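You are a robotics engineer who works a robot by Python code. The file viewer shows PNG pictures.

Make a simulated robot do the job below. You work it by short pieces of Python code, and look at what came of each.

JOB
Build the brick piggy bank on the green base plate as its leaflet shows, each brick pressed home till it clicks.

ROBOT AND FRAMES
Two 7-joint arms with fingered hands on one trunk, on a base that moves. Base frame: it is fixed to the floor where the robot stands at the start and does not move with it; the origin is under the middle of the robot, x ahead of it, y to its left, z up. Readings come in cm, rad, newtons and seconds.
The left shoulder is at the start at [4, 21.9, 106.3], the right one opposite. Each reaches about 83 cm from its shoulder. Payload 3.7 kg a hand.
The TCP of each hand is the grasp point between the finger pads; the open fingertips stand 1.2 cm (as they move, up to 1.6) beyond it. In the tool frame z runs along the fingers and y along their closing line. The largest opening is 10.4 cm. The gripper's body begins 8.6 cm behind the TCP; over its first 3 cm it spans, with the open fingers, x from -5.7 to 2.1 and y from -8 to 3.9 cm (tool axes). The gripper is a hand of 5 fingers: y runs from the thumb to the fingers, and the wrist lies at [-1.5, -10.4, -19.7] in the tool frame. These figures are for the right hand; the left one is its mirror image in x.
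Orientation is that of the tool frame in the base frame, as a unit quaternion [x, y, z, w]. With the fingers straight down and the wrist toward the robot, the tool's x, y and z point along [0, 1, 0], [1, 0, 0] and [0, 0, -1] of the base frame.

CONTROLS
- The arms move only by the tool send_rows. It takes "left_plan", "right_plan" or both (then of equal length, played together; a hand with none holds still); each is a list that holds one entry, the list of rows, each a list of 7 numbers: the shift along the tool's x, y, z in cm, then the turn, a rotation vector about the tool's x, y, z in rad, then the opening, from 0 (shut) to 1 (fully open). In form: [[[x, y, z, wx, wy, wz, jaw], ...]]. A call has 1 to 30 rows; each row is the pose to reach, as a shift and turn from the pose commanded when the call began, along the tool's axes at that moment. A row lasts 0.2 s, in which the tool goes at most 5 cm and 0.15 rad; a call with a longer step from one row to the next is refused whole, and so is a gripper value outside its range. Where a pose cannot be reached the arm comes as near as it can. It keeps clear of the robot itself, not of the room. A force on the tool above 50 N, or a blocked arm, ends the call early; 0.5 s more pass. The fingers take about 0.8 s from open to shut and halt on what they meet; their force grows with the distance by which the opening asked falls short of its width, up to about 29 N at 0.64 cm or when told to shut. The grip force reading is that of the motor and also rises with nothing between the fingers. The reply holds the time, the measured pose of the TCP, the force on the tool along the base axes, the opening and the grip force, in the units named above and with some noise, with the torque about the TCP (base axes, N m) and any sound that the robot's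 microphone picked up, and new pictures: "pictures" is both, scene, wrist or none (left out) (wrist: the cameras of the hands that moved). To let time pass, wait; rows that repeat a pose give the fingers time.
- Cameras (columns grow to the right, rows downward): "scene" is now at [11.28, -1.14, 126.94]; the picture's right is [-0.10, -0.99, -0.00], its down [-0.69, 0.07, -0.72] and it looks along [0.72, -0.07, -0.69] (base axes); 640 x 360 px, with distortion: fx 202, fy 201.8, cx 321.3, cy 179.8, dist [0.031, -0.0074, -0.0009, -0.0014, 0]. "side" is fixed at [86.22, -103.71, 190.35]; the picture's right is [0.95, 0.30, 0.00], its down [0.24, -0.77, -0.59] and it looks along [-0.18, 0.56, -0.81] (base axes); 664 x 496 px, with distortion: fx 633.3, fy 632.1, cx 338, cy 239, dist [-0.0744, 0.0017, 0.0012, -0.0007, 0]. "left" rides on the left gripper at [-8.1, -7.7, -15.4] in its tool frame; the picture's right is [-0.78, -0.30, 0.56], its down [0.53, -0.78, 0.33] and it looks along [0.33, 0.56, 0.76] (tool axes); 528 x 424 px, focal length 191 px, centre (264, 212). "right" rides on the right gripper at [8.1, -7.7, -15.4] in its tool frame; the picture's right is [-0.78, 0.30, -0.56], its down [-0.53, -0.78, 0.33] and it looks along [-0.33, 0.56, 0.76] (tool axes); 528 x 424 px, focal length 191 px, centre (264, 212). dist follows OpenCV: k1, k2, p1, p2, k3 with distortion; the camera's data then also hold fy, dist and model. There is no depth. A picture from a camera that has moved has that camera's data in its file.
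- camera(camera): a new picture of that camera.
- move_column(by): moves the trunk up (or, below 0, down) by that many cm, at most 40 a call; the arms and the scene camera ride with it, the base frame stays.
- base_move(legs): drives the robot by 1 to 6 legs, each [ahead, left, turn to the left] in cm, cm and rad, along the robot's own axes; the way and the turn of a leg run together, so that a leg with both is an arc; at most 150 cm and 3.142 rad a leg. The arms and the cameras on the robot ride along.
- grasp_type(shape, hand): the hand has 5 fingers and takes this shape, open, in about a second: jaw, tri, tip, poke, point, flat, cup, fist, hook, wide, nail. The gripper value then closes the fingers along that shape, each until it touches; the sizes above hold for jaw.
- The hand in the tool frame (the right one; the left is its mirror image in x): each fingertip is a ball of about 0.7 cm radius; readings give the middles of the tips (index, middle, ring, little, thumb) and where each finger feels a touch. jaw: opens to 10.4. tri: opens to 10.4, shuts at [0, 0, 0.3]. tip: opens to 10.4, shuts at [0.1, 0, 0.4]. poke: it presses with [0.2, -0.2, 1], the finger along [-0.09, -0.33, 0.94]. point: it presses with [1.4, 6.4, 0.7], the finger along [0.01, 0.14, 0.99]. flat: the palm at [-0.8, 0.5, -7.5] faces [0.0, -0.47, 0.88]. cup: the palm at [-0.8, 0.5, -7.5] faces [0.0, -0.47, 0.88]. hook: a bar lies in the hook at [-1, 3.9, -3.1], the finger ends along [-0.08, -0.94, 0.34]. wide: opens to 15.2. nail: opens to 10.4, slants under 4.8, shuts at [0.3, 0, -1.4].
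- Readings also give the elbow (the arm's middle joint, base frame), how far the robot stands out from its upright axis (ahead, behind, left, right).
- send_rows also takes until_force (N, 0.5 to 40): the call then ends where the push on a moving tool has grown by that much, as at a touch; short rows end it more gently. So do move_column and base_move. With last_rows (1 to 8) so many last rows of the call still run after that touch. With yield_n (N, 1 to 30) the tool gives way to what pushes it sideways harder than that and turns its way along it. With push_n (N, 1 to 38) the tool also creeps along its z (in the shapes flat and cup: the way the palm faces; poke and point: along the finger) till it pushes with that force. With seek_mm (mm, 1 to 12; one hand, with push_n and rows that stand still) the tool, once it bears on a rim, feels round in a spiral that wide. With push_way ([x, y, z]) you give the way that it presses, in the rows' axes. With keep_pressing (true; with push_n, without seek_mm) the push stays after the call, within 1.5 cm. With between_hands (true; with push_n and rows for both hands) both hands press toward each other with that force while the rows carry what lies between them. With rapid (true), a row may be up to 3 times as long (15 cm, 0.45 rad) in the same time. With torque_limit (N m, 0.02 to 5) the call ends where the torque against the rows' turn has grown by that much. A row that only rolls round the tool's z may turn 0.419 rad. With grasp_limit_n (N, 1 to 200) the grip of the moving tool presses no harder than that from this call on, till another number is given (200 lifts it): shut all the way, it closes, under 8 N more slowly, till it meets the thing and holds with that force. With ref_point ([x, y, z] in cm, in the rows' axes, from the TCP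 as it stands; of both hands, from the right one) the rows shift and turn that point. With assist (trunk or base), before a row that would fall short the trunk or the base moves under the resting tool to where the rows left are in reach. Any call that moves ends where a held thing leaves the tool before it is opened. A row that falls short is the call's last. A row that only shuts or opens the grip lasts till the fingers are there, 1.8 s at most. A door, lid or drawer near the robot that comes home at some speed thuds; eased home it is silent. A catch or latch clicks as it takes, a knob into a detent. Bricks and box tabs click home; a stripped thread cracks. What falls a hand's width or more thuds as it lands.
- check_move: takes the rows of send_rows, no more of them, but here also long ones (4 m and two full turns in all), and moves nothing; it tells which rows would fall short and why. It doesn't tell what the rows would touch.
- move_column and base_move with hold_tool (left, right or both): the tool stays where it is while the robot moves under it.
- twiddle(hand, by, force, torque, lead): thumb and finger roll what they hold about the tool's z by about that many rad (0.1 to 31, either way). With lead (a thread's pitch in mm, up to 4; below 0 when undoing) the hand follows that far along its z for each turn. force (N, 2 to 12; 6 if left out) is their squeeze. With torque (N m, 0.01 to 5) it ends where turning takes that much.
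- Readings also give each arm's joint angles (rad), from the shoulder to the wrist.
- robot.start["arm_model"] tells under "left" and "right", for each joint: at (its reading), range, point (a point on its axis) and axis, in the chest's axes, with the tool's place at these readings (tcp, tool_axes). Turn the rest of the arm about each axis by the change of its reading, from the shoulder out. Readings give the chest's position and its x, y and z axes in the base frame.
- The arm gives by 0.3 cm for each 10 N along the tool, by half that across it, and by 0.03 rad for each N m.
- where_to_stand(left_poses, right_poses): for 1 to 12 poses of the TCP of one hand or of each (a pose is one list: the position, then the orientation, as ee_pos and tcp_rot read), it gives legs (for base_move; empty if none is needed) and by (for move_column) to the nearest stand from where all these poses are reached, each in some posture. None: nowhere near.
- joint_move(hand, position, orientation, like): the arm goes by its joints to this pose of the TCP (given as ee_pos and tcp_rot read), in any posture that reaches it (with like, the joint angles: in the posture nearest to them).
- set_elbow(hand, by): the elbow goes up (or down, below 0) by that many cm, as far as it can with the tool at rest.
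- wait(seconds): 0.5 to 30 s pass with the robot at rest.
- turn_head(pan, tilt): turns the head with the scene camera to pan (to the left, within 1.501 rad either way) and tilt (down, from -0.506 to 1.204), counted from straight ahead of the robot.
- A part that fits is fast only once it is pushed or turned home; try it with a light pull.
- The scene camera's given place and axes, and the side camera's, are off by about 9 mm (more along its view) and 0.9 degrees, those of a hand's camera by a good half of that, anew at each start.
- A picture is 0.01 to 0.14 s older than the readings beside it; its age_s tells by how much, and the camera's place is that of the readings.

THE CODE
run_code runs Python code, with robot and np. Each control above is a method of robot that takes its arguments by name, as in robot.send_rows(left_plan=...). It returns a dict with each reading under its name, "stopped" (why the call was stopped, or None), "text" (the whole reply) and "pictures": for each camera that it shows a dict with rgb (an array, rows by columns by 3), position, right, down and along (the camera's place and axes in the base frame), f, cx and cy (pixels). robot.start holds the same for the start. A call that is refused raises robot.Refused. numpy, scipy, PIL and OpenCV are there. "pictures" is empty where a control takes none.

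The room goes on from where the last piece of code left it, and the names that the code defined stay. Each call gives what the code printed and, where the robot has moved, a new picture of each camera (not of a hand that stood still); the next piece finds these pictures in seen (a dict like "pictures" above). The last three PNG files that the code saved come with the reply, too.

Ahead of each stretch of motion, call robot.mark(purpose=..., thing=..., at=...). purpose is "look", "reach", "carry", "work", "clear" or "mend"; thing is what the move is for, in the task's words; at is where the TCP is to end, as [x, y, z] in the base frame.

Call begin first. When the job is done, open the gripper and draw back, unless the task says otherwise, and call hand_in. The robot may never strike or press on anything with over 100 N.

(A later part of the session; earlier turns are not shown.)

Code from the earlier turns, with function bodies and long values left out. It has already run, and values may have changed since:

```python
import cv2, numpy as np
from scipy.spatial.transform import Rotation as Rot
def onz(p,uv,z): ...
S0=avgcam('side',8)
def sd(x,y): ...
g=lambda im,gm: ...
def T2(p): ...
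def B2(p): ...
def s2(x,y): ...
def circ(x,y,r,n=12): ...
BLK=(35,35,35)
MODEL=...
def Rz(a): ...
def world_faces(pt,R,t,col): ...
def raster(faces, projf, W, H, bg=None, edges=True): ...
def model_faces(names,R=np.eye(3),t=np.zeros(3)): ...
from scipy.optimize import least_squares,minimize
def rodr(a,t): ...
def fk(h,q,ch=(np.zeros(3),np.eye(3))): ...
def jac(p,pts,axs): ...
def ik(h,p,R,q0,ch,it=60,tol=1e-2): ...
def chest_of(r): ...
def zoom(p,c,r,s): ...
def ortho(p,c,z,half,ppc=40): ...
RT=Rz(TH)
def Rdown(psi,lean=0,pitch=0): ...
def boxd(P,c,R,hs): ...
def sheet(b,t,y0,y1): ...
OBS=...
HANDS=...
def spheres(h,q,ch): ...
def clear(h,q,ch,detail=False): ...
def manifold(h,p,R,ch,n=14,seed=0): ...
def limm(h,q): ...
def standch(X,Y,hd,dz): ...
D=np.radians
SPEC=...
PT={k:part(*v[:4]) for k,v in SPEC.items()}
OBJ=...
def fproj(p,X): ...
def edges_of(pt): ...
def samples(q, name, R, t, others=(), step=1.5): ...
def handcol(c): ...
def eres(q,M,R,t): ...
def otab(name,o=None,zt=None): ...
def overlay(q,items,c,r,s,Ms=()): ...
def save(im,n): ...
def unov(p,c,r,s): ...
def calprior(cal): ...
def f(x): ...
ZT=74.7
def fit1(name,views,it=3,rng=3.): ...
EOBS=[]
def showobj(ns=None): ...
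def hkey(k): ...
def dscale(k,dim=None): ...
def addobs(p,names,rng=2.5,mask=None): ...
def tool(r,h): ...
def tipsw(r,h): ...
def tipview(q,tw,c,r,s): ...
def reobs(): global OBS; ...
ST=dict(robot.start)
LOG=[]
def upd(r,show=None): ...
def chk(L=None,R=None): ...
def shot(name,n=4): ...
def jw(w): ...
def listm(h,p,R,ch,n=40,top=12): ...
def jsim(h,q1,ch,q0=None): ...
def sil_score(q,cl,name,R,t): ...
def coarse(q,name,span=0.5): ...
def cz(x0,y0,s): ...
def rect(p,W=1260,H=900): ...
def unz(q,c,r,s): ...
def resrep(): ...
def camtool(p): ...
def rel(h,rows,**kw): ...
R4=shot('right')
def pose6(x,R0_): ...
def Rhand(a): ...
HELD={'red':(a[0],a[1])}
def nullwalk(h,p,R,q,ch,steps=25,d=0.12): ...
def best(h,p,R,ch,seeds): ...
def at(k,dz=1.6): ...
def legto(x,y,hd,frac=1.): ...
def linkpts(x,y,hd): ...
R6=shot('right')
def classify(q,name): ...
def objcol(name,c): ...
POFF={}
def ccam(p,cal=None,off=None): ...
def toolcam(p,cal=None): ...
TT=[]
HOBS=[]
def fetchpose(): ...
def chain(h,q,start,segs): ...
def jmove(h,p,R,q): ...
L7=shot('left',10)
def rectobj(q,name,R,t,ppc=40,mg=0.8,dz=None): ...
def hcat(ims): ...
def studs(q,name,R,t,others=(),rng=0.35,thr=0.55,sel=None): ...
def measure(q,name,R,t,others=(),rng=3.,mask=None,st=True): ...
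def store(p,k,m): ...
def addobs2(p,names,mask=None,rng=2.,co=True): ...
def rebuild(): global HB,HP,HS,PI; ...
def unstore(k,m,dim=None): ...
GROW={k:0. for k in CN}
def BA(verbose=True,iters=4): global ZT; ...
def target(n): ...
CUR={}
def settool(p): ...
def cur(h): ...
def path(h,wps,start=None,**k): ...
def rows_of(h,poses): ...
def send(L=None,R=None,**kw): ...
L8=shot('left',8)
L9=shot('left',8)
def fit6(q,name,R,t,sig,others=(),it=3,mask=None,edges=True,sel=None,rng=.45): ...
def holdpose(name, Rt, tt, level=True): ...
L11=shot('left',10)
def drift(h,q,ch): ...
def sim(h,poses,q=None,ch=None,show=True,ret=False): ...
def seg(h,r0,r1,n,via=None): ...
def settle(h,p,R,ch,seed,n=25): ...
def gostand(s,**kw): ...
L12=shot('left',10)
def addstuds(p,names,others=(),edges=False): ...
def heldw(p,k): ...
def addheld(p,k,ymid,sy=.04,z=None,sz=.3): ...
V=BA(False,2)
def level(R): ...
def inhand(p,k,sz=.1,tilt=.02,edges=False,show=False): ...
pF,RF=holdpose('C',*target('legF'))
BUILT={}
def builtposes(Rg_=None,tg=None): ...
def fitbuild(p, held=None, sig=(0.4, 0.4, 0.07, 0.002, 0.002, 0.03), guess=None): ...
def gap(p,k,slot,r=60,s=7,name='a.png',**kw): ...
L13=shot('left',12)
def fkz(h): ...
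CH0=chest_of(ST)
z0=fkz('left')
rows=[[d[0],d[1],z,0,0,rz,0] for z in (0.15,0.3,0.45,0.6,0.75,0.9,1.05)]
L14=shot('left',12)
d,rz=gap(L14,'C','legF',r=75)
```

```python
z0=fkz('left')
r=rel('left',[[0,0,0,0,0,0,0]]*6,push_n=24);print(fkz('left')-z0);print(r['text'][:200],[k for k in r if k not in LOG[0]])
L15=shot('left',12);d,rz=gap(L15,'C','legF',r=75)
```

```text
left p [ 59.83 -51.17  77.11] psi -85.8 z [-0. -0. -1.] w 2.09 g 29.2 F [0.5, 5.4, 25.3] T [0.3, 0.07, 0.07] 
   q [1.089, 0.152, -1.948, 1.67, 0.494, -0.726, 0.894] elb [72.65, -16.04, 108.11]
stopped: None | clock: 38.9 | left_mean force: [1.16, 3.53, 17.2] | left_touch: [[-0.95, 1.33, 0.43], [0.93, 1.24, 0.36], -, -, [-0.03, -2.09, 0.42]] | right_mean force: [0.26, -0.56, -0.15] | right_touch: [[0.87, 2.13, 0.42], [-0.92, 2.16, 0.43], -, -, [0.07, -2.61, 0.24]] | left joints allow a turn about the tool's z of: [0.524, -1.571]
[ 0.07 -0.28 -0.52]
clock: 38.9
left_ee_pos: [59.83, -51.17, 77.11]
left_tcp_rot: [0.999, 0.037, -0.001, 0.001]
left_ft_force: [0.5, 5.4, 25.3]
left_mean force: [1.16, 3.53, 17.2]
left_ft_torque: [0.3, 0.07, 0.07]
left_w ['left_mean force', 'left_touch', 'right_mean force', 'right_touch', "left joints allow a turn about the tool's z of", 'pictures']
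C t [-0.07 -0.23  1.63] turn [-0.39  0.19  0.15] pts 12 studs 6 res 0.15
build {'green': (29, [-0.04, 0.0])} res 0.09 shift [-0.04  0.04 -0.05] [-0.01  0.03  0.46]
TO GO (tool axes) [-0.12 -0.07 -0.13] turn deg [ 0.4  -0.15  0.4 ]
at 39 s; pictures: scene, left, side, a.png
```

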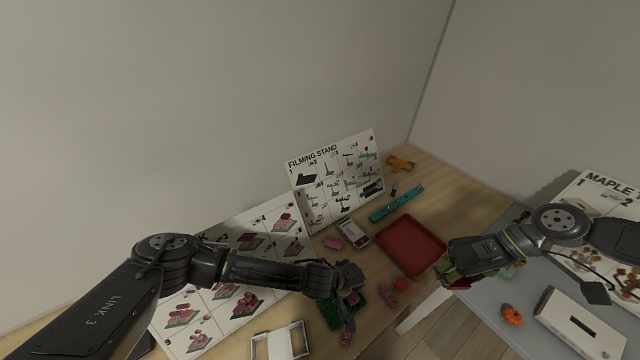

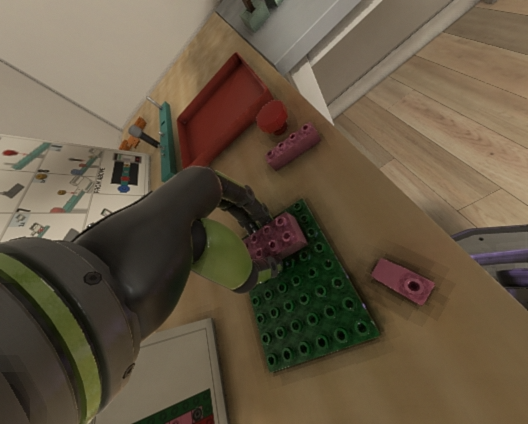

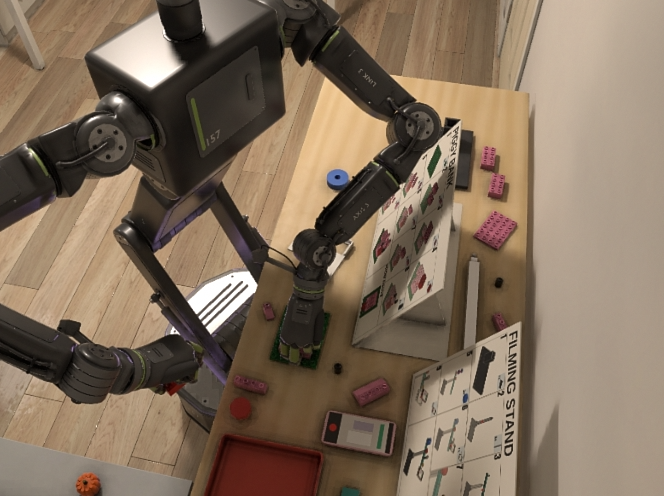

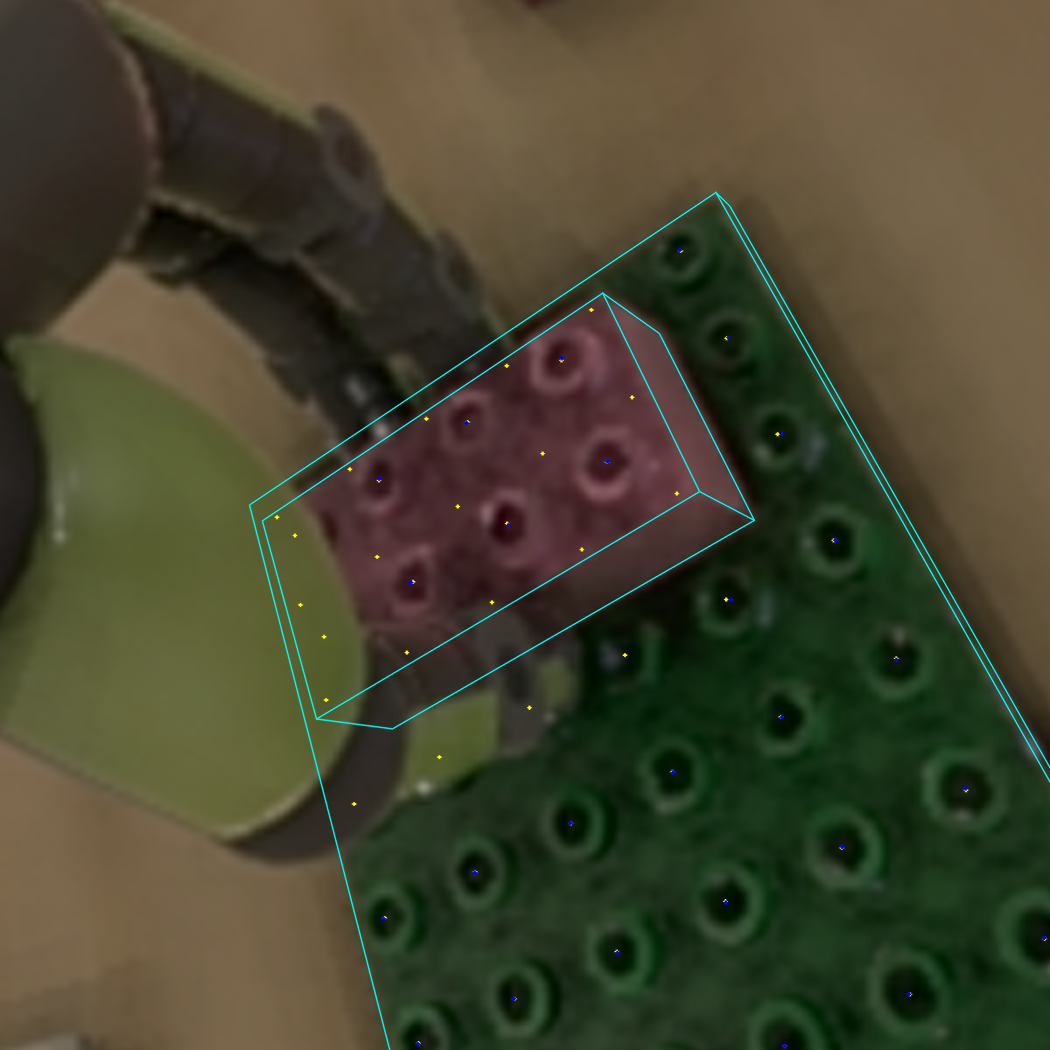

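```python
z0=fkz('left')
r=rel('left',[[0,0,0,0,0,0,0]]*6,push_n=36);print(fkz('left')-z0);print([k for k in r if k not in LOG[0]],ST['left_fingertips'])
L16=shot('left',12);d,rz=gap(L16,'C','legF',r=75)
R16=shot('right',12);S16=shot('side',8)
ps=builtposes()+[('C',)+target('legF')]
save(hcat([overlay(ccam(R16),ps,target('legF')[1],30,10),overlay(ccam(R16),[],target('legF')[1],30,10)]),'b.png')
```

```text
left p [ 59.78 -51.24  77.15] psi -85.8 z [-0.  0. -1.] w 2.13 g 28.9 F [4.2, 5.8, 34.2] T [0.36, 0.1, 0.1] 
   q [1.089, 0.147, -1.948, 1.663, 0.501, -0.728, 0.888] elb [72.11, -16.21, 108.02]
stopped: None | clock: 40.4 | left_mean force: [2.94, 6.19, 34.22] | left_touch: [[-0.88, 1.29, 0.53], [0.95, 1.17, 0.39], -, -, [-0.02, -2.22, 0.48]] | right_mean force: [0.06, -0.02, -0.2] | right_touch: [[0.79, 2.08, 0.39], [-0.85, 2.02, 0.44], -, -, [0.09, -2.57, 0.27]] | left joints allow a turn about the tool's z of: [0.524, -1.571]
[ 0.05 -0.07 -0.09]
['left_mean force', 'left_touch', 'right_mean force', 'right_touch', "left joints allow a turn about the tool's z of", 'pictures'] [[-0.87, 1.53, 0.33], [0.89, 1.6, 0.29], [2.58, -0.48, -6.54], [3.75, -0.56, -7.07], [0.01, -2.38, 0.31]]
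C t [-0.01 -0.35  1.57] turn [ 0.15  1.02 -0.58] pts 12 studs 6 res 0.12
build {'green': (28, [-0.0, -0.02])} res 0.09 shift [-0.14 -0.01 -0.02] [0.01 0.09 0.56]
TO GO (tool axes) [-0.17 -0.03 -0.08] turn deg [-0.2  -0.95  1.02]
at 40 s; pictures: scene, side, a.png, b.png
```

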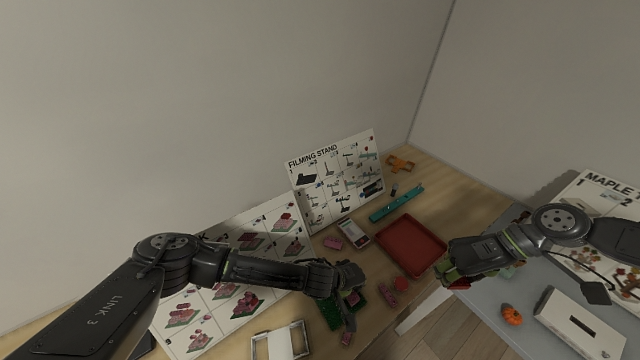

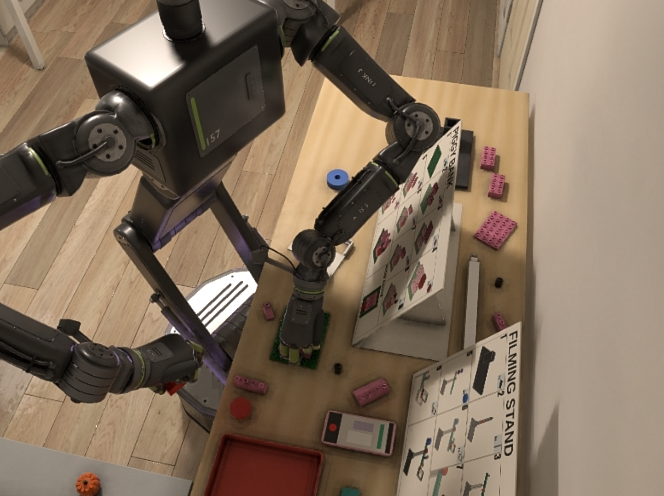

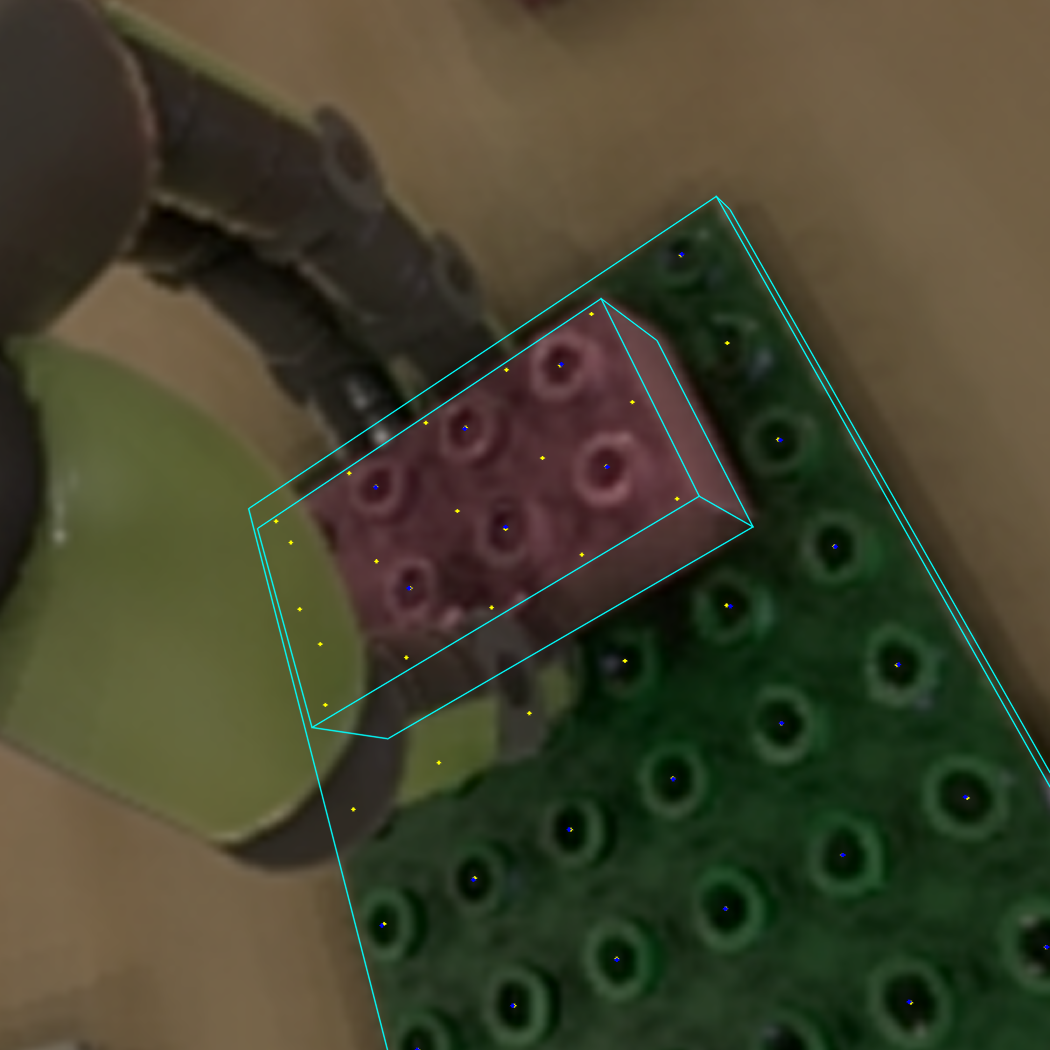

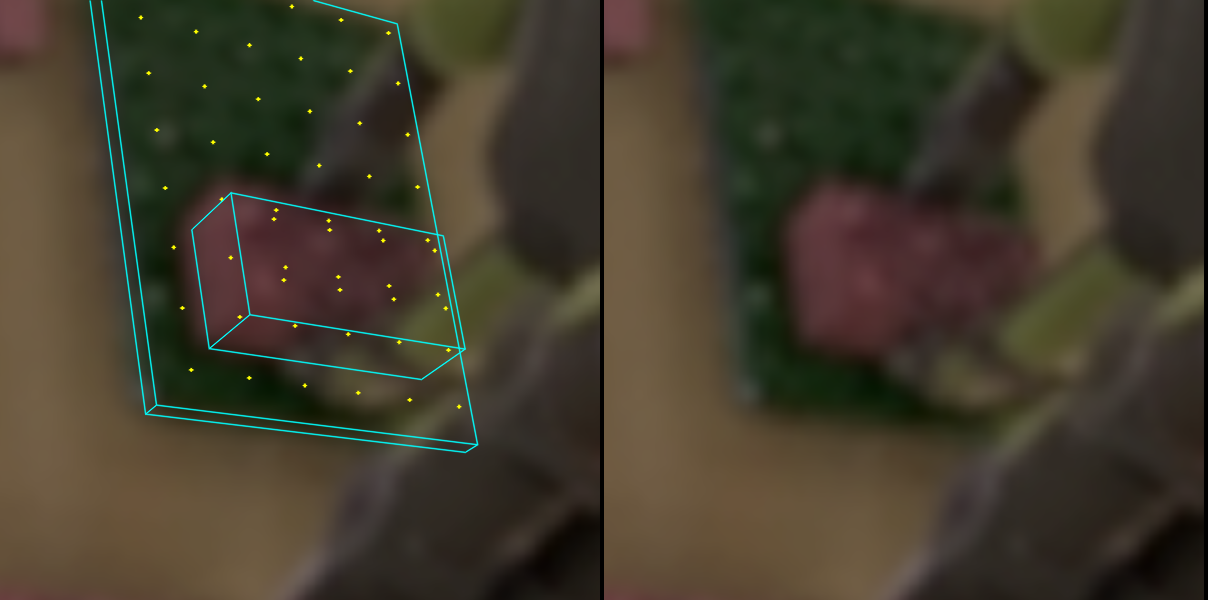

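```python
def relfit(pics,k,slot,usestuds=True,tilt=.02,ax=None):
    # joint fit: a shift of the build for each picture, and the part's offset from its slot (plate axes)
    nu,nv,h,kind,col,u,v,z,yaw=MODEL[slot];n=len(pics);x=np.zeros(6+3*n);Rg_,tg=otab('green');qs=[ccam(p) for p in pics]
    def poses(x,i):
        d=x[6+3*i:9+3*i];Rq=Rz(d[2])@Rg_;tq=tg+[d[0],d[1],0];ps=builtposes(Rq,tq)
        return ps+[(k,Rq@Rot.from_rotvec(x[3:6]).as_matrix()@Rz(yaw),tq+Rq@(np.array([u*1.6,v*1.6,.64+z])+x[:3]))]
    for it in range(4):
        Ms=[]
        for i,q in enumerate(qs):
            ps=poses(x,i);M=[]
            for a in ps:
                ot=[b for b in ps if b[0]!=a[0] and b[0]!='green'];s=studs(q,*a,ot,rng=.3) if SPEC[a[0]][4]!=BLK else np.zeros((0,9))
                if q['name']!='left' or len(s)<4: s=np.vstack([s,measure(q,*a,ot,rng=2.5 if it==0 else 1.5,st=False)])
                M.append(s)
            Ms.append(M)
        def f(x):
            r=[x[:6]/[.5,.5,.5,tilt,tilt,.1],x[6:]/np.tile([.4,.4,.03],n)]
            for i,q in enumerate(qs):
                for m,a in zip(Ms[i],poses(x,i)):
                    if len(m): e=eres(q,m,a[1],a[2])/m[:,7]+GROW[q['name']]*(m[:,7]==1)*(1-m[:,8]);r.append(e*m[:,7]/(1+(e/.5)**2)**.4/.2*min(1,np.sqrt(15/len(m))))
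            return np.concatenate(r)
        s=least_squares(f,x);x=s.x
    print(k,'offset from seat',x[:3],np.degrees(x[3:6]),'sd',np.sqrt(np.diag(np.linalg.inv(s.jac.T@s.jac)))[:3],[[len(m) for m in M] for M in Ms])
    return hcat([overlay(q,poses(x,i),poses(x,i)[-1][2],int(5.5*q['f']/np.linalg.norm(q['position']-tg)),max(2,int(600/(11*q['f']/np.linalg.norm(q['position']-tg)))),Ms[i]) for i,q in enumerate(qs)])
save(relfit([L16,R16],'C','legF',tilt=.005),'a.png');relfit([L16],'C','legF',tilt=.003);relfit([L15],'C','legF',tilt=.003);relfit([L14],'C','legF',tilt=.003)
save(hcat([g(overlay(toolcam(p),[],(-2,-1,1.5),25,11),.7) for p in (L14,L15,L16)]),'b.png')
```

```text
C offset from seat [-0.03  0.04  0.07] [0.03 0.01 0.47] sd [0.03 0.03 0.05] [[56, 12], [25, 13]]
C offset from seat [-0.04  0.04  0.09] [0.04 0.02 0.64] sd [0.05 0.04 0.08] [[56, 12]]
C offset from seat [-0.03  0.02  0.08] [-0.01 -0.01  0.29] sd [0.04 0.04 0.08] [[58, 12]]
C offset from seat [0.04 0.02 0.27] [0.01 0.01 0.36] sd [0.06 0.05 0.1 ] [[60, 10]]
at 40 s; pictures: a.png, b.png
```

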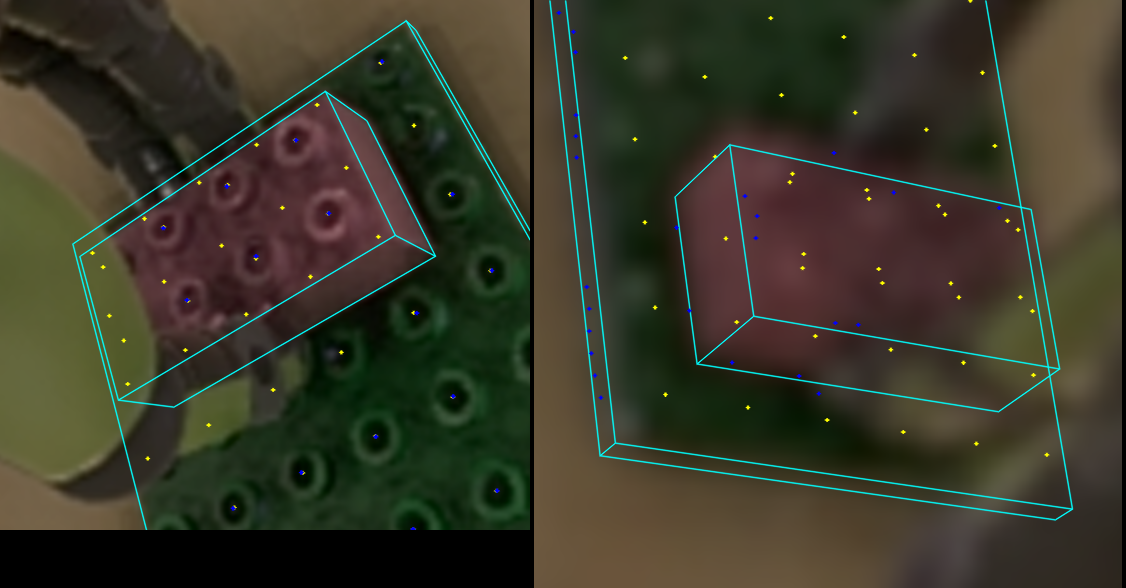

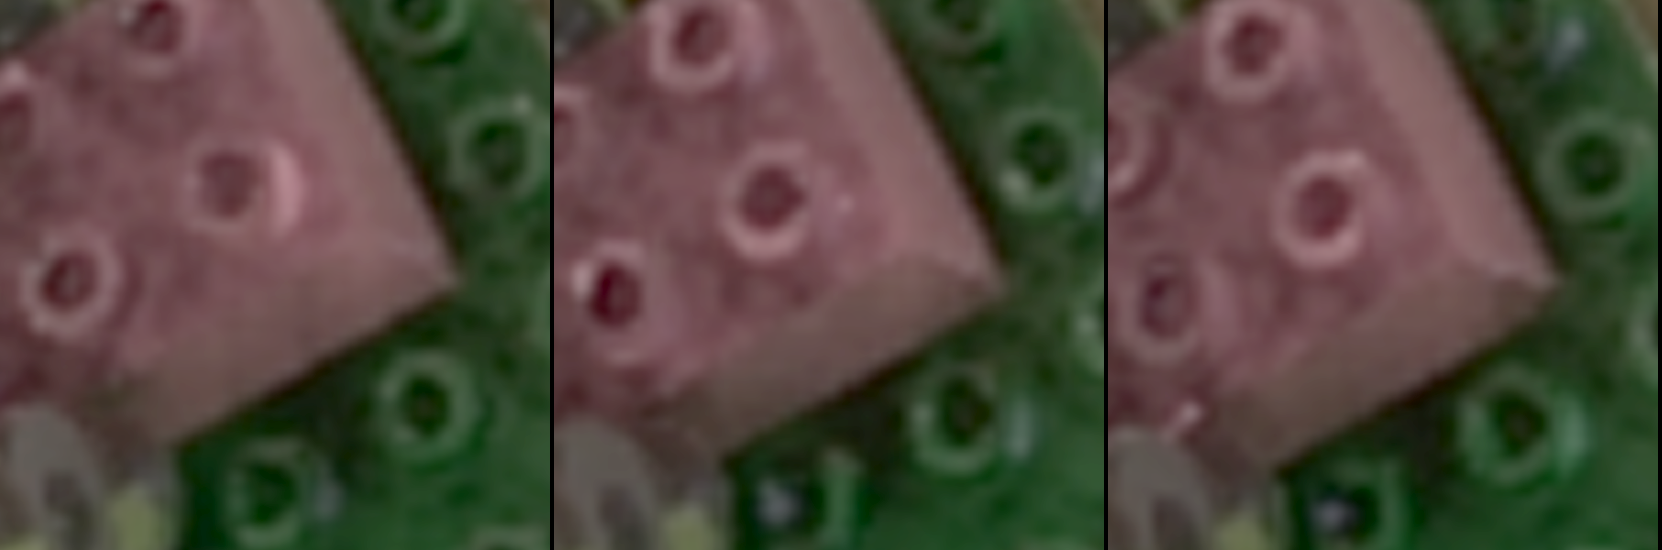

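```python
robot.mark(purpose='mend',thing='pink 2x4 leg brick',at=[float(x) for x in pF+[0,0,.3]])
z0=fkz('left')
r=rel('left',[[0,0,0,0,0,0,0]]*4,push_n=2);print(fkz('left')-z0)
L17=shot('left',10);d,rz=gap(L17,'C','legF',tilt=.005)
```

```text
left p [ 59.84 -51.15  77.31] psi -85.8 z [-0.  0. -1.] w 2.07 g 28.6 F [-0.4, -0.5, 2.9] T [0.01, 0.01, 0.0] 
   q [1.087, 0.159, -1.943, 1.684, 0.496, -0.737, 0.888] elb [72.0, -15.9, 108.1]
stopped: None | clock: 41.4 | left_mean force: [1.53, -0.22, 10.71] | left_touch: [[-0.94, 1.24, 0.3], [0.87, 1.24, 0.45], -, -, [-0.01, -1.94, 0.27]] | right_mean force: [-0.05, -0.14, -0.1] | right_touch: [[0.81, 2.06, 0.38], [-0.79, 2.09, 0.36], -, -, [-0.08, -2.64, 0.37]] | left joints allow a turn about the tool's z of: [0.524, -1.571]
[-0.2   0.33  0.25]
C t [-0.13 -0.29  1.63] turn [-0.03 -0.05  1.56] pts 12 studs 6 res 0.14
build {'green': (29, [-0.0, -0.01])} res 0.07 shift [ 0.01 -0.2  -0.08] [-0.01  0.05  0.88]
TO GO (tool axes) [-0.06 -0.02 -0.04] turn deg [-0.12  0.22 -0.24]
at 41 s; pictures: scene, side, a.png
```

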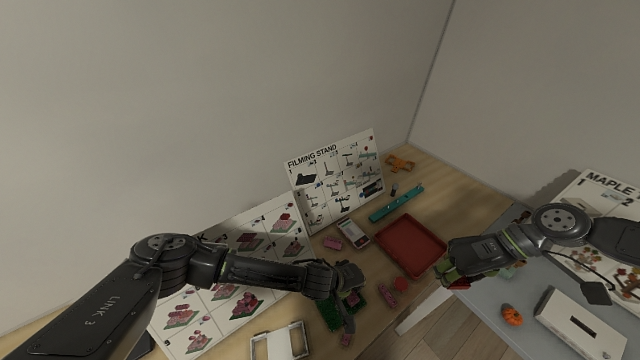

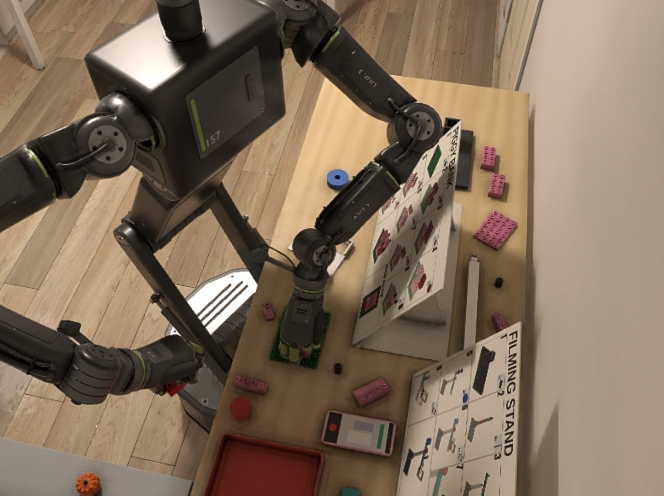

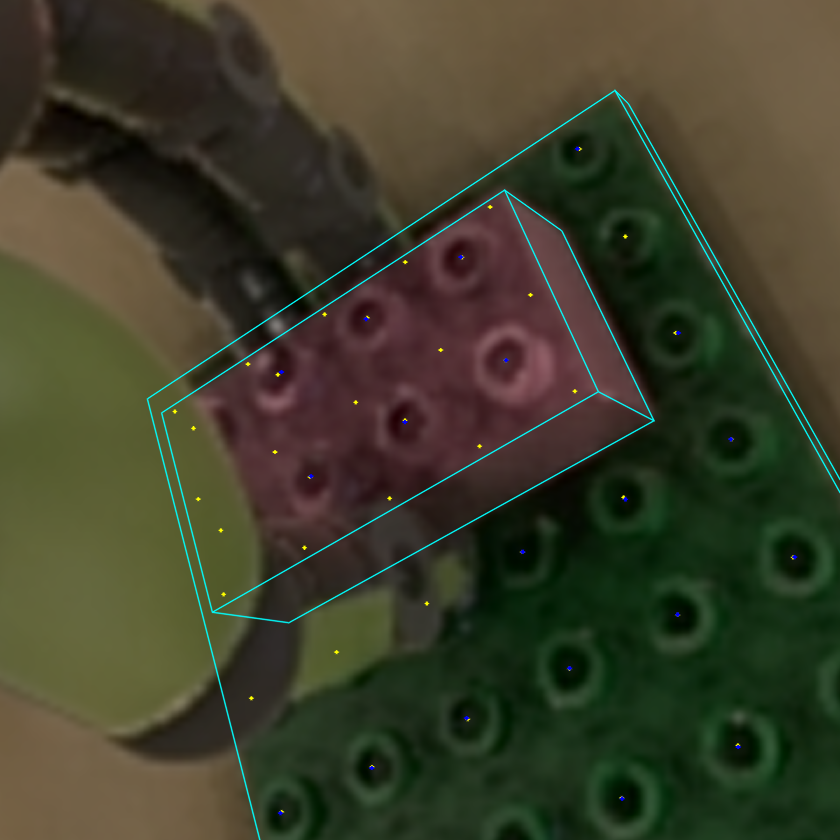

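```python
r=rel('left',[[0,0,-.1,0,0,0,jw(4.2)],[0,0,-.1,0,0,0,jw(4.2)],[0,0,-.42,0,0,0,jw(4.2)],[0,0,-.42,0,0,0,0]])
HELD['C']=(HELD['C'][0],HELD['C'][1]+[0,0.05,.33])
L18=shot('left',10);d,rz=gap(L18,'C','legF',tilt=.005)
robot.mark(purpose='work',thing='pink 2x4 leg brick',at=[float(x) for x in pF+[0,0,.3]])
z0=fkz('left')
r=rel('left',[[0,0,0,0,0,0,0]]*7,push_n=30);print(fkz('left')-z0);print([k for k in r if k not in LOG[0]],ST['left_fingertips'])
L19=shot('left',10);d,rz=gap(L19,'C','legF',tilt=.005,name='b.png')
```

```text
left p [ 59.79 -50.92  77.53] psi -85.8 z [-0.  0. -1.] w 2.41 g 29.2 F [0.6, -0.4, -0.2] T [-0.01, 0.05, 0.02] 
   q [1.094, 0.162, -1.941, 1.696, 0.497, -0.745, 0.888] elb [72.54, -15.59, 107.96]
stopped: None | clock: 43.1 | left_touch: [[-0.92, 1.5, 0.43], [0.94, 1.46, 0.32], -, -, [0.02, -1.75, 0.14]] | right_touch: [[0.79, 2.13, 0.41], [-0.91, 2.09, 0.41], -, -, [0.02, -2.55, 0.25]] | left joints allow a turn about the tool's z of: [0.524, -1.571]
C t [-0.08 -0.01  2.  ] turn [-0.05 -0.04  0.24] pts 12 studs 6 res 0.15
build {'green': (30, [-0.02, -0.0])} res 0.08 shift [-0.14  0.08 -0.06] [-0.07  0.05  1.99]
TO GO (tool axes) [-0.13 -0.04 -0.09] turn deg [-0.12  0.07  0.6 ]
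left p [ 59.81 -51.23  77.24] psi -85.9 z [ 0.   -0.01 -1.  ] w 2.46 g 28.8 F [0.3, 6.4, 32.1] T [0.28, 0.03, 0.02] 
   q [1.079, 0.154, -1.937, 1.667, 0.49, -0.728, 0.878] elb [71.91, -15.85, 107.58]
stopped: None | clock: 44.8 | left_mean force: [0.53, 5.05, 21.75] | left_touch: [[-0.92, 1.36, 0.31], [0.84, 1.36, 0.17], -, -, [0.12, -1.96, 0.28]] | right_mean force: [-0.05, 0.21, -0.14] | right_touch: [[0.81, 2.1, 0.35], [-0.9, 2.15, 0.44], -, -, [-0.16, -2.66, 0.3]] | left joints allow a turn about the tool's z of: [0.524, -1.571] | heard: click
[ 0.16 -0.42 -0.53]
['left_mean force', 'left_touch', 'right_mean force', 'right_touch', "left joints allow a turn about the tool's z of", 'heard', 'pictures'] [[-0.9, 1.67, 0.34], [0.77, 1.7, 0.22], [2.53, -0.48, -6.55], [3.68, -0.59, -7.01], [0.11, -2.32, 0.3]]
C t [-0.02 -0.11  1.87] turn [-0.01  0.06  0.59] pts 12 studs 6 res 0.16
build {'green': (29, [-0.04, 0.01])} res 0.07 shift [-0.17  0.19 -0.11] [0.   0.04 2.26]
TO GO (tool axes) [-0.13 -0.16 -0.34] turn deg [ 0.32 -0.09  0.1 ]
at 45 s; pictures: scene, left, side, a.png, b.png
```

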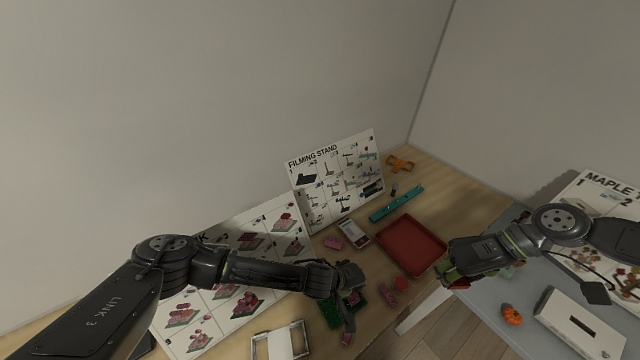

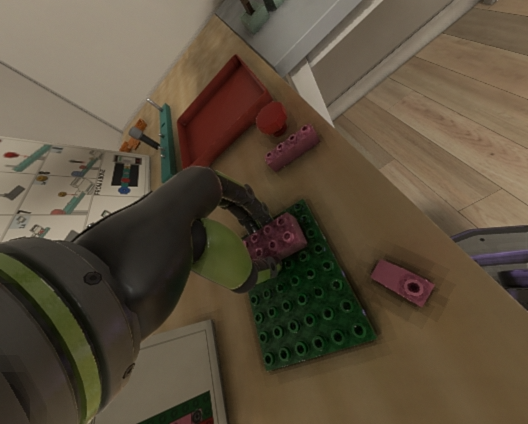

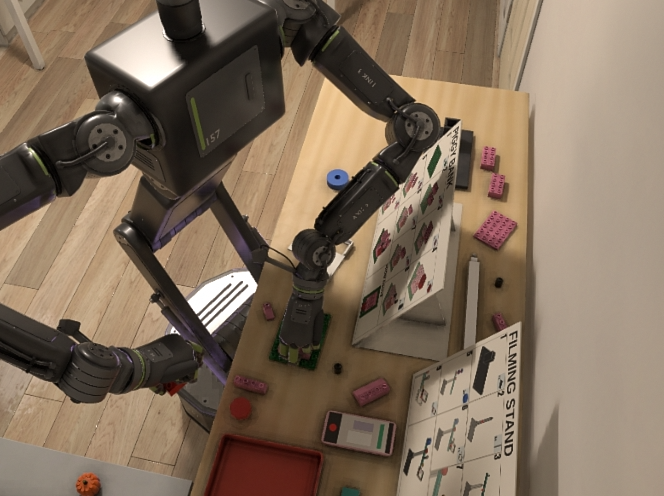

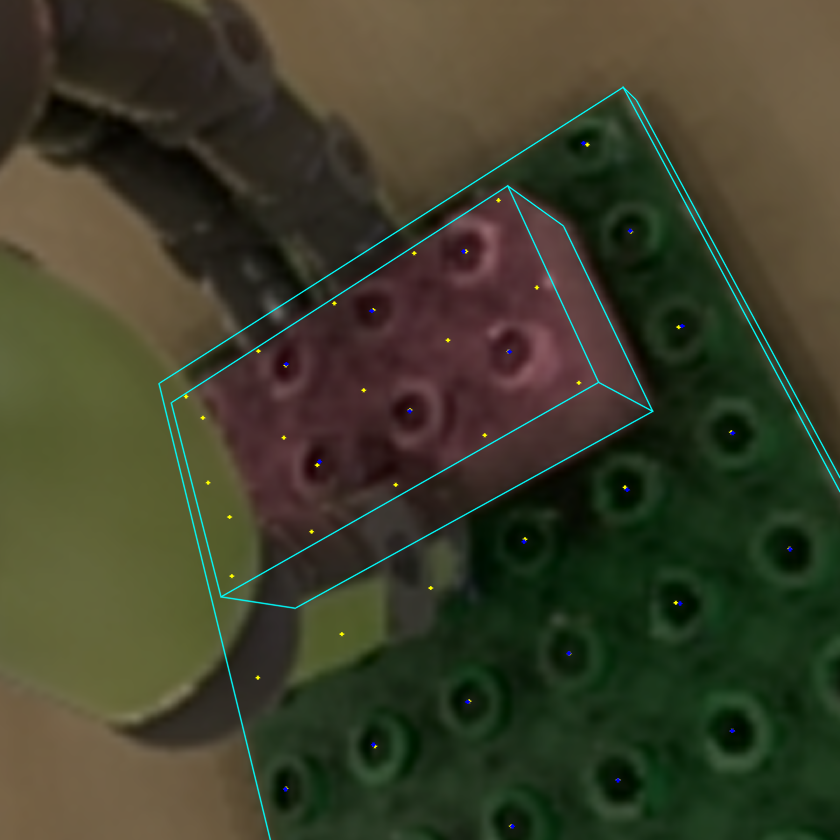

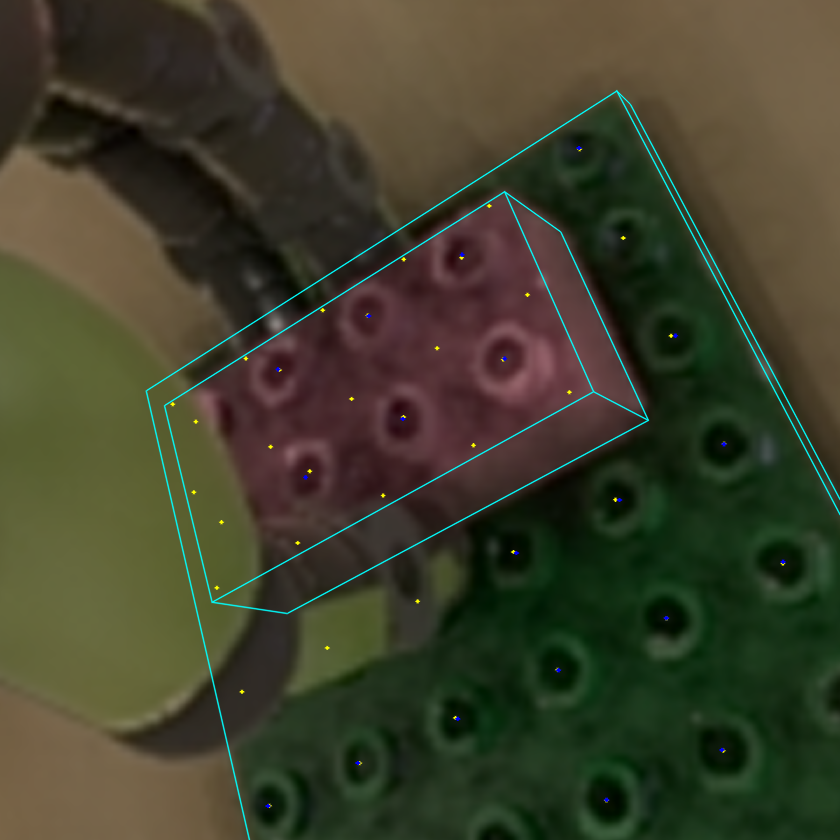

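```python
BUILT['C']='legF';GRIPZ=2.0
def updgreen(p,held=None):
    (Rg_,tg),Ms,ps=fitbuild(p,held);t,R=camtool(p);w=R@tg+t;x=(R@Rg_)[:,0];OBJ['green']=[w[0],w[1],np.arctan2(x[1],x[0])];print('green now',w,np.degrees(OBJ['green'][2]))
# parts that have moved leave the calibration set: keep their old observations under frozen names
def freeze(k):
    n=k+'_%d'%len(OBJ);OBJ[n]=list(OBJ[k]);SPEC[n]=SPEC[k];PT[n]=PT[k];EOBS[:]=[(p,n if a==k else a,m) for p,a,m in EOBS]
def hkey(k): return 'hg' if k.startswith('green') else 'hp' if k.startswith('belly') else 'hb'
freeze('green');updgreen(L19)
HANDS=np.vstack([HANDS,[[0,3.5,-1.5,1.2],[0,-3.5,-1.5,1.2],[0,0,0,2.5],[2.4,0,1,1.9],[-2.4,0,1,1.9]]])
def clear(h,q,ch,detail=False):
    S=spheres(h,q,ch);Pt=S[:,:3]@RT;d={}
    for k,o in OBS.items():
        v=boxd(Pt,*o)-S[:,3]
        if k in('table','foot'): v=v[:15]
        d[k]=(v.min(),v.argmin())
    Pc=(S[3:,:3]-ch[0])@ch[1]
    v=np.minimum(boxd(Pc,np.array([1.5,0,-6]),np.eye(3),np.array([10.5,13,12])),boxd(Pc,np.array([-3,0,-25]),np.eye(3),np.array([9,11,8])))
    v=np.minimum(v,np.linalg.norm(Pc-[4,0,19],axis=1)-10)-S[3:,3];d['self']=(v.min(),v.argmin()+3)
    if detail: return {k:(round(float(a),1),int(b)) for k,(a,b) in d.items() if a<8}
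    return min(a for a,b in d.values())
def W(X,Y,z,psi,j=0,lean=0): return (B2((X,Y,z)),Rdown(D(psi),D(lean)),j)
p0,R0_=tool(ST,'left');RB=Rdown(OBJ['B'][2]);pB=at('B',GRIPZ);print(T2(p0),T2(pB))
out=[(p0+[0,0,4],R0_,0),W(62,-50,97,-72),W(73,-36,108,-48),W(85,-14,106,-18),(pB+[0,1,15],Rdown(D(-2)),0),(pB+[0,0,5],RB,0)]
Rg=Rdown(OBJ['green'][2]);pBk=target('legB')[1]+[0,0,GRIPZ]
back=[(pB+[0,0.7,8],RB,0),(pB+[0,1,17],Rdown(D(-3)),0),W(85,-14,107,-18),W(73,-35,108,-48),W(61,-47,97,-72),(pBk+[0,0,5],Rg,0),(pBk+[0,0,1],Rg,0)]
qq,ss=chain('left',np.array(ST['left_joint angles']),(p0,R0_),[out,[(pB,RB,0)],back,[(pBk,Rg,0)]])
```

```text
build {'green': (29, [-0.01, 0.02]), 'C': (6, [-0.16, -0.2])} res 0.09 shift [-0.16  0.19 -0.1 ] [0.05 0.08 2.28]
green now [ 59.29 -47.83  75.07] -86.76781338357925
[ 54.34 -57.    77.24] [91.21 -4.23 76.98]
left 24 rows; q [ 1.13  1.44 -1.82  1.66  0.58 -0.51  1.33] elb [ 61.42  18.47 120.22] lim 0.18  {'leaf': (0.4, 26, 22), 'wall': (4.7, 20, 20), 'strut': (5.4, 26, 23)}
left 3 rows; q [ 0.97  1.34 -1.77  1.53  0.4  -0.44  1.52] elb [ 63.12  16.96 117.68] lim 0.76  {'leaf': (2.2, 26, 0), 'strut': (4.0, 26, 2), 'wall': (4.8, 20, 0)}
left 25 rows; q [ 0.93  0.39 -1.79  1.91  0.44 -0.85  0.7 ] elb [ 71.27  -7.86 105.06] lim 0.16  {'leaf': (0.4, 26, 2), 'strut': (4.6, 26, 0), 'wall': (4.7, 20, 1), 'self': (5.3, 26, 21)}
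left 2 rows; q [ 0.9   0.39 -1.78  1.88  0.43 -0.83  0.68] elb [ 70.72  -7.69 104.3 ] lim 0.62  {'leaf': (3.6, 5, 0), 'strut': (5.3, 5, 1)}
at 45 s; pictures: none, as the robot has not moved
```

```python
out=[(p0+[0,0,4],R0_,jw(5)),W(62,-50,97,-72,jw(5.6)),W(74,-36,108,-48,jw(5.6)),W(86,-13,106,-18,jw(5.6)),W(91,1.5,94,2,jw(5.6)),W(91.5,0.5,85,2,jw(5.6)),(pB+[0,0,3],RB,jw(5.6))]
back=[(pB+[0,0.7,3],RB,0),W(91.5,0.5,85,2),W(91,1.5,94,2),W(86,-13,106.5,-18),W(74,-35,108.5,-48),W(62,-47,97,-72),(pBk+[0,0,5],Rg,0),(pBk+[0,0,1],Rg,0)]
qq,ss=chain('left',np.array(ST['left_joint angles']),(p0,R0_),[out,[(pB,RB,0)],back,[(pBk,Rg,0)]])
print([T2(onz(ccam(S0),sd(*u),ZT+1)) for u in [(760,92),(742,265)]])
def release(h,back,w,up=0.3):
    return rel(h,[[0,0,-back*.6,0,0,0,0],[0,0,-back,0,0,0,0],[0,0,-back-up*.5,0,0,0,jw(w)],[0,0,-back-up,0,0,0,jw(w)]])
robot.mark(purpose='clear',thing='pink 2x4 leg brick',at=[float(x) for x in p0+[0,0,4]])
z0=fkz('left');release('left',0.95,4.6);print(fkz('left')-z0)
L20=shot('left',10);updgreen(L20);CUR.clear()
```

```text
left 26 rows; q [ 1.1   1.4  -1.85  1.61  0.5  -0.48  1.42] elb [ 62.29  17.84 119.47] lim 0.21  {'leaf': (2.1, 26, 24), 'wall': (4.5, 20, 23), 'strut': (4.8, 26, 25)}
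left 3 rows; q [ 0.98  1.33 -1.79  1.53  0.4  -0.44  1.53] elb [ 63.19  16.93 117.75] lim 0.73  {'leaf': (2.9, 26, 0), 'strut': (4.0, 26, 2), 'wall': (4.8, 20, 0)}
left 26 rows; q [ 0.91  0.39 -1.76  1.91  0.45 -0.86  0.67] elb [ 70.92  -7.6  104.58] lim 0.19  {'leaf': (2.0, 26, 1), 'strut': (4.7, 26, 0), 'wall': (4.5, 20, 2), 'self': (5.5, 26, 22)}
left 2 rows; q [ 0.88  0.39 -1.75  1.88  0.43 -0.84  0.65] elb [ 70.38  -7.45 103.87] lim 0.62  {'leaf': (3.6, 5, 0), 'strut': (5.1, 5, 1)}
[array([84.06, 14.27, 75.98]), array([84.19, -6.39, 75.98])]
left p [ 59.74 -51.1   77.01] psi -85.9 z [ 0. -0. -1.] w 4.65 g 0.2 F [-0.4, 0.6, 1.1] T [-0.03, 0.02, -0.01] 
   q [1.073, 0.162, -1.936, 1.679, 0.482, -0.735, 0.878] elb [72.18, -15.72, 107.57]
stopped: None | clock: 46.7 | right_touch: [[0.81, 2.11, 0.4], [-0.91, 2.13, 0.4], -, -, [0.04, -2.61, 0.3]] | left joints allow a turn about the tool's z of: [0.524, -1.571]
[-0.19  0.35 -0.07]
build {'green': (26, [-0.0, 0.04]), 'C': (6, [-0.11, -0.15])} res 0.08 shift [ 0.15 -0.07 -0.06] [-0.04  0.04 -0.09]
green now [ 59.43 -47.75  75.04] -86.68047627571349
at 47 s; pictures: scene, left, side
```

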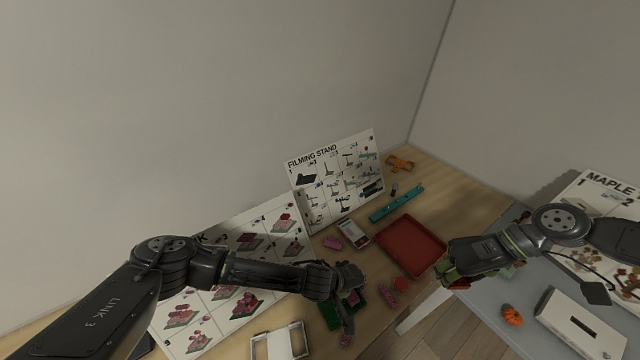

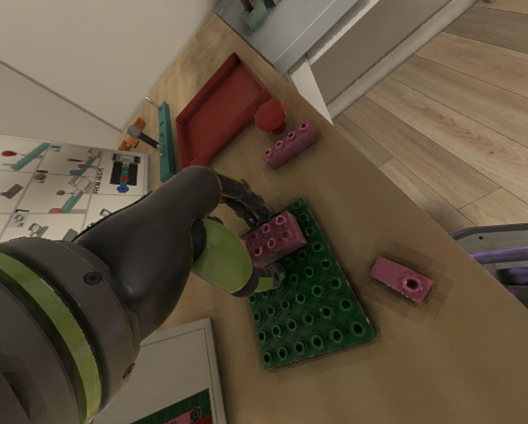

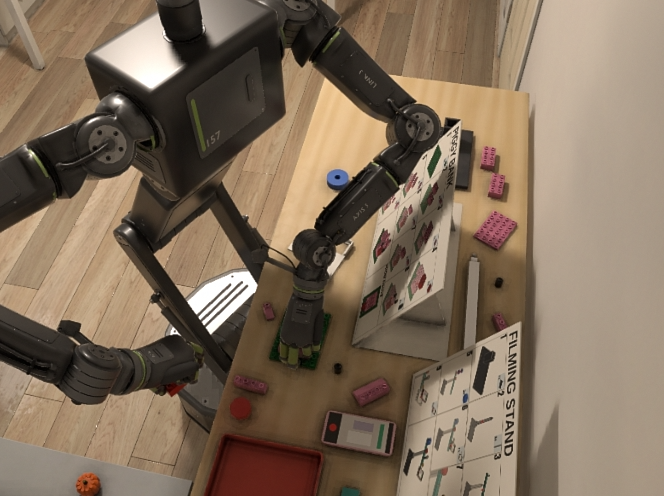

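```python
p0,R0_=tool(ST,'left');out[0]=(p0+[0,0,4],R0_,jw(4.8))
PLf=path('left',out,v=4.4,w=.135);print(len(PLf));k=[i for i,a in enumerate(PLf) if T2(a[0])[1]>-9][0];print(k,T2(PLf[k][0]))
A1=path('left',out[:4],v=4.4,w=.135);q=sim('left',A1);chk(A1)
robot.mark(purpose='reach',thing='pink 2x4 leg brick',at=[float(x) for x in pB])
send(L=A1);print(clear('left',np.array(ST['left_joint angles']),chest_of(ST),True))
L21=shot('left',8);S21=shot('side',8);R21=shot('right',8)
```

```text
27
18 [ 87.82  -7.77 104.08]
left 18 rows; q [ 1.54  1.65 -1.45  2.12  1.27 -1.09  0.61] elb [ 56.51  20.89 123.62] lim 0.2  {'leaf': (3.1, 31, 14), 'self': (8.0, 26, 2)}
every row is in reach
left fingertips at the last pose, as now bent (base frame): [[89.6, -6.0, 105.5], [90.1, -4.4, 105.5], [87.2, -1.7, 111.5], [87.4, -0.6, 112.2], [84.1, -3.3, 105.6]]
left p [ 87.08  -4.43 106.15] psi -18.1 z [-0.  0. -1.] w 5.46 g 0.1 F [0.6, -0.3, -0.1] T [-0.02, -0.02, 0.02] 
   q [1.621, 1.635, -1.529, 2.115, 1.267, -1.107, 0.602] elb [56.42, 20.93, 123.77]
stopped: None | clock: 51.4 | right_touch: [[0.78, 2.09, 0.37], [-0.9, 2.13, 0.33], -, -, [0.04, -2.61, 0.28]] | left joints allow a turn about the tool's z of: [3.316, -2.443]
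{'leaf': (4.5, 31)}
at 51 s; pictures: scene, left, side
```

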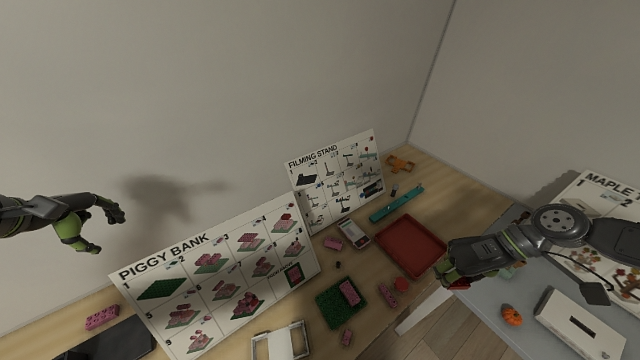

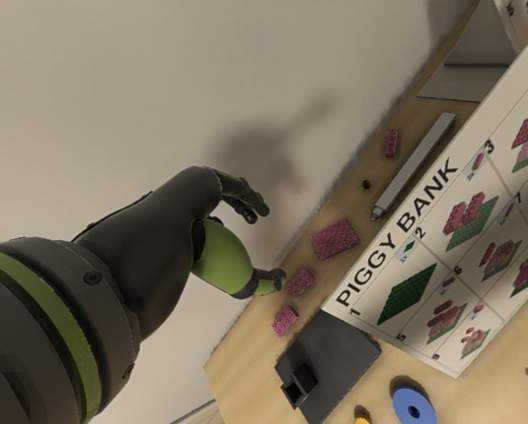

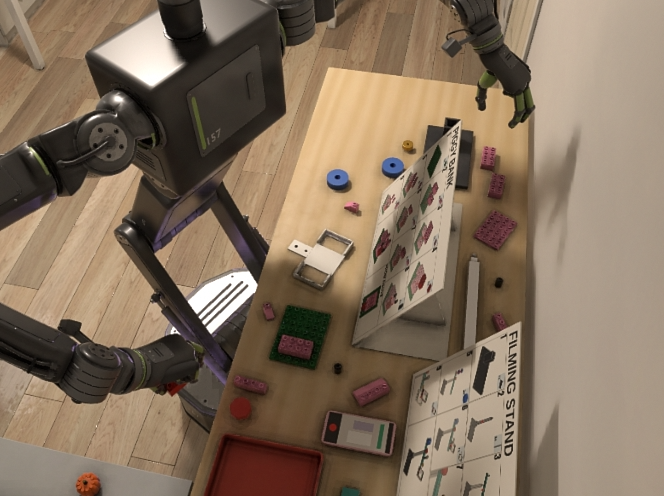

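```python
C21=shot('scene',8)
print(addobs2(L21,['A','B','belly','b14','black2']));V=BA(False,3);showobj(['A','B','belly','b14','black2'])
def stretch(im): 
    lo,hi=np.percentile(im,[2,98]);return np.clip((im.astype(float)-lo)/(hi-lo)*255,0,255).astype(np.uint8)
save(hcat([cv2.resize(stretch(L21['rgb'][70:210,200:360]),None,fx=4,fy=4),cv2.resize(stretch(C21['rgb'][150:230,100:260]),None,fx=4,fy=4),cv2.resize(stretch(S21['rgb'][100:260,535:655]),None,fx=4,fy=4)]),'a.png')
al=[(k,)+otab(k) for k in ['A','B','belly','b14','black2']]
save(overlay(ccam(L21),al,(93,-12,75),125,4,[m for p,k,m in EOBS if p is L21]),'b.png')
```

```text
[('A', 59, 6, [0.15, 0.03, -0.01]), ('B', 60, 3, [0.14, -0.06, -0.01]), ('belly', 99, 10, [0.13, -0.2, -0.01]), ('b14', 34, 3, [0.03, 0.01, -0.01]), ('black2', 19, 0, [0.04, 0.01, 0.0])]
ZT 74.98 +- [0.08] cost 1363 5231 {'pi': 1.599, 'hb': 1.821, 'hp': 0.637, 'hg': 0.509, 'hs': 0.452} [0.01 0.19 0.47 0.26 0.11]
A [87.74 13.69] 4.3
B [91.22  4.96] 0.1
belly [93.14 -8.03] -110.0
b14 [ 98.64 -33.87] -56.4
black2 [ 96.16 -22.83] -10.6
at 51 s; pictures: a.png, b.png
```

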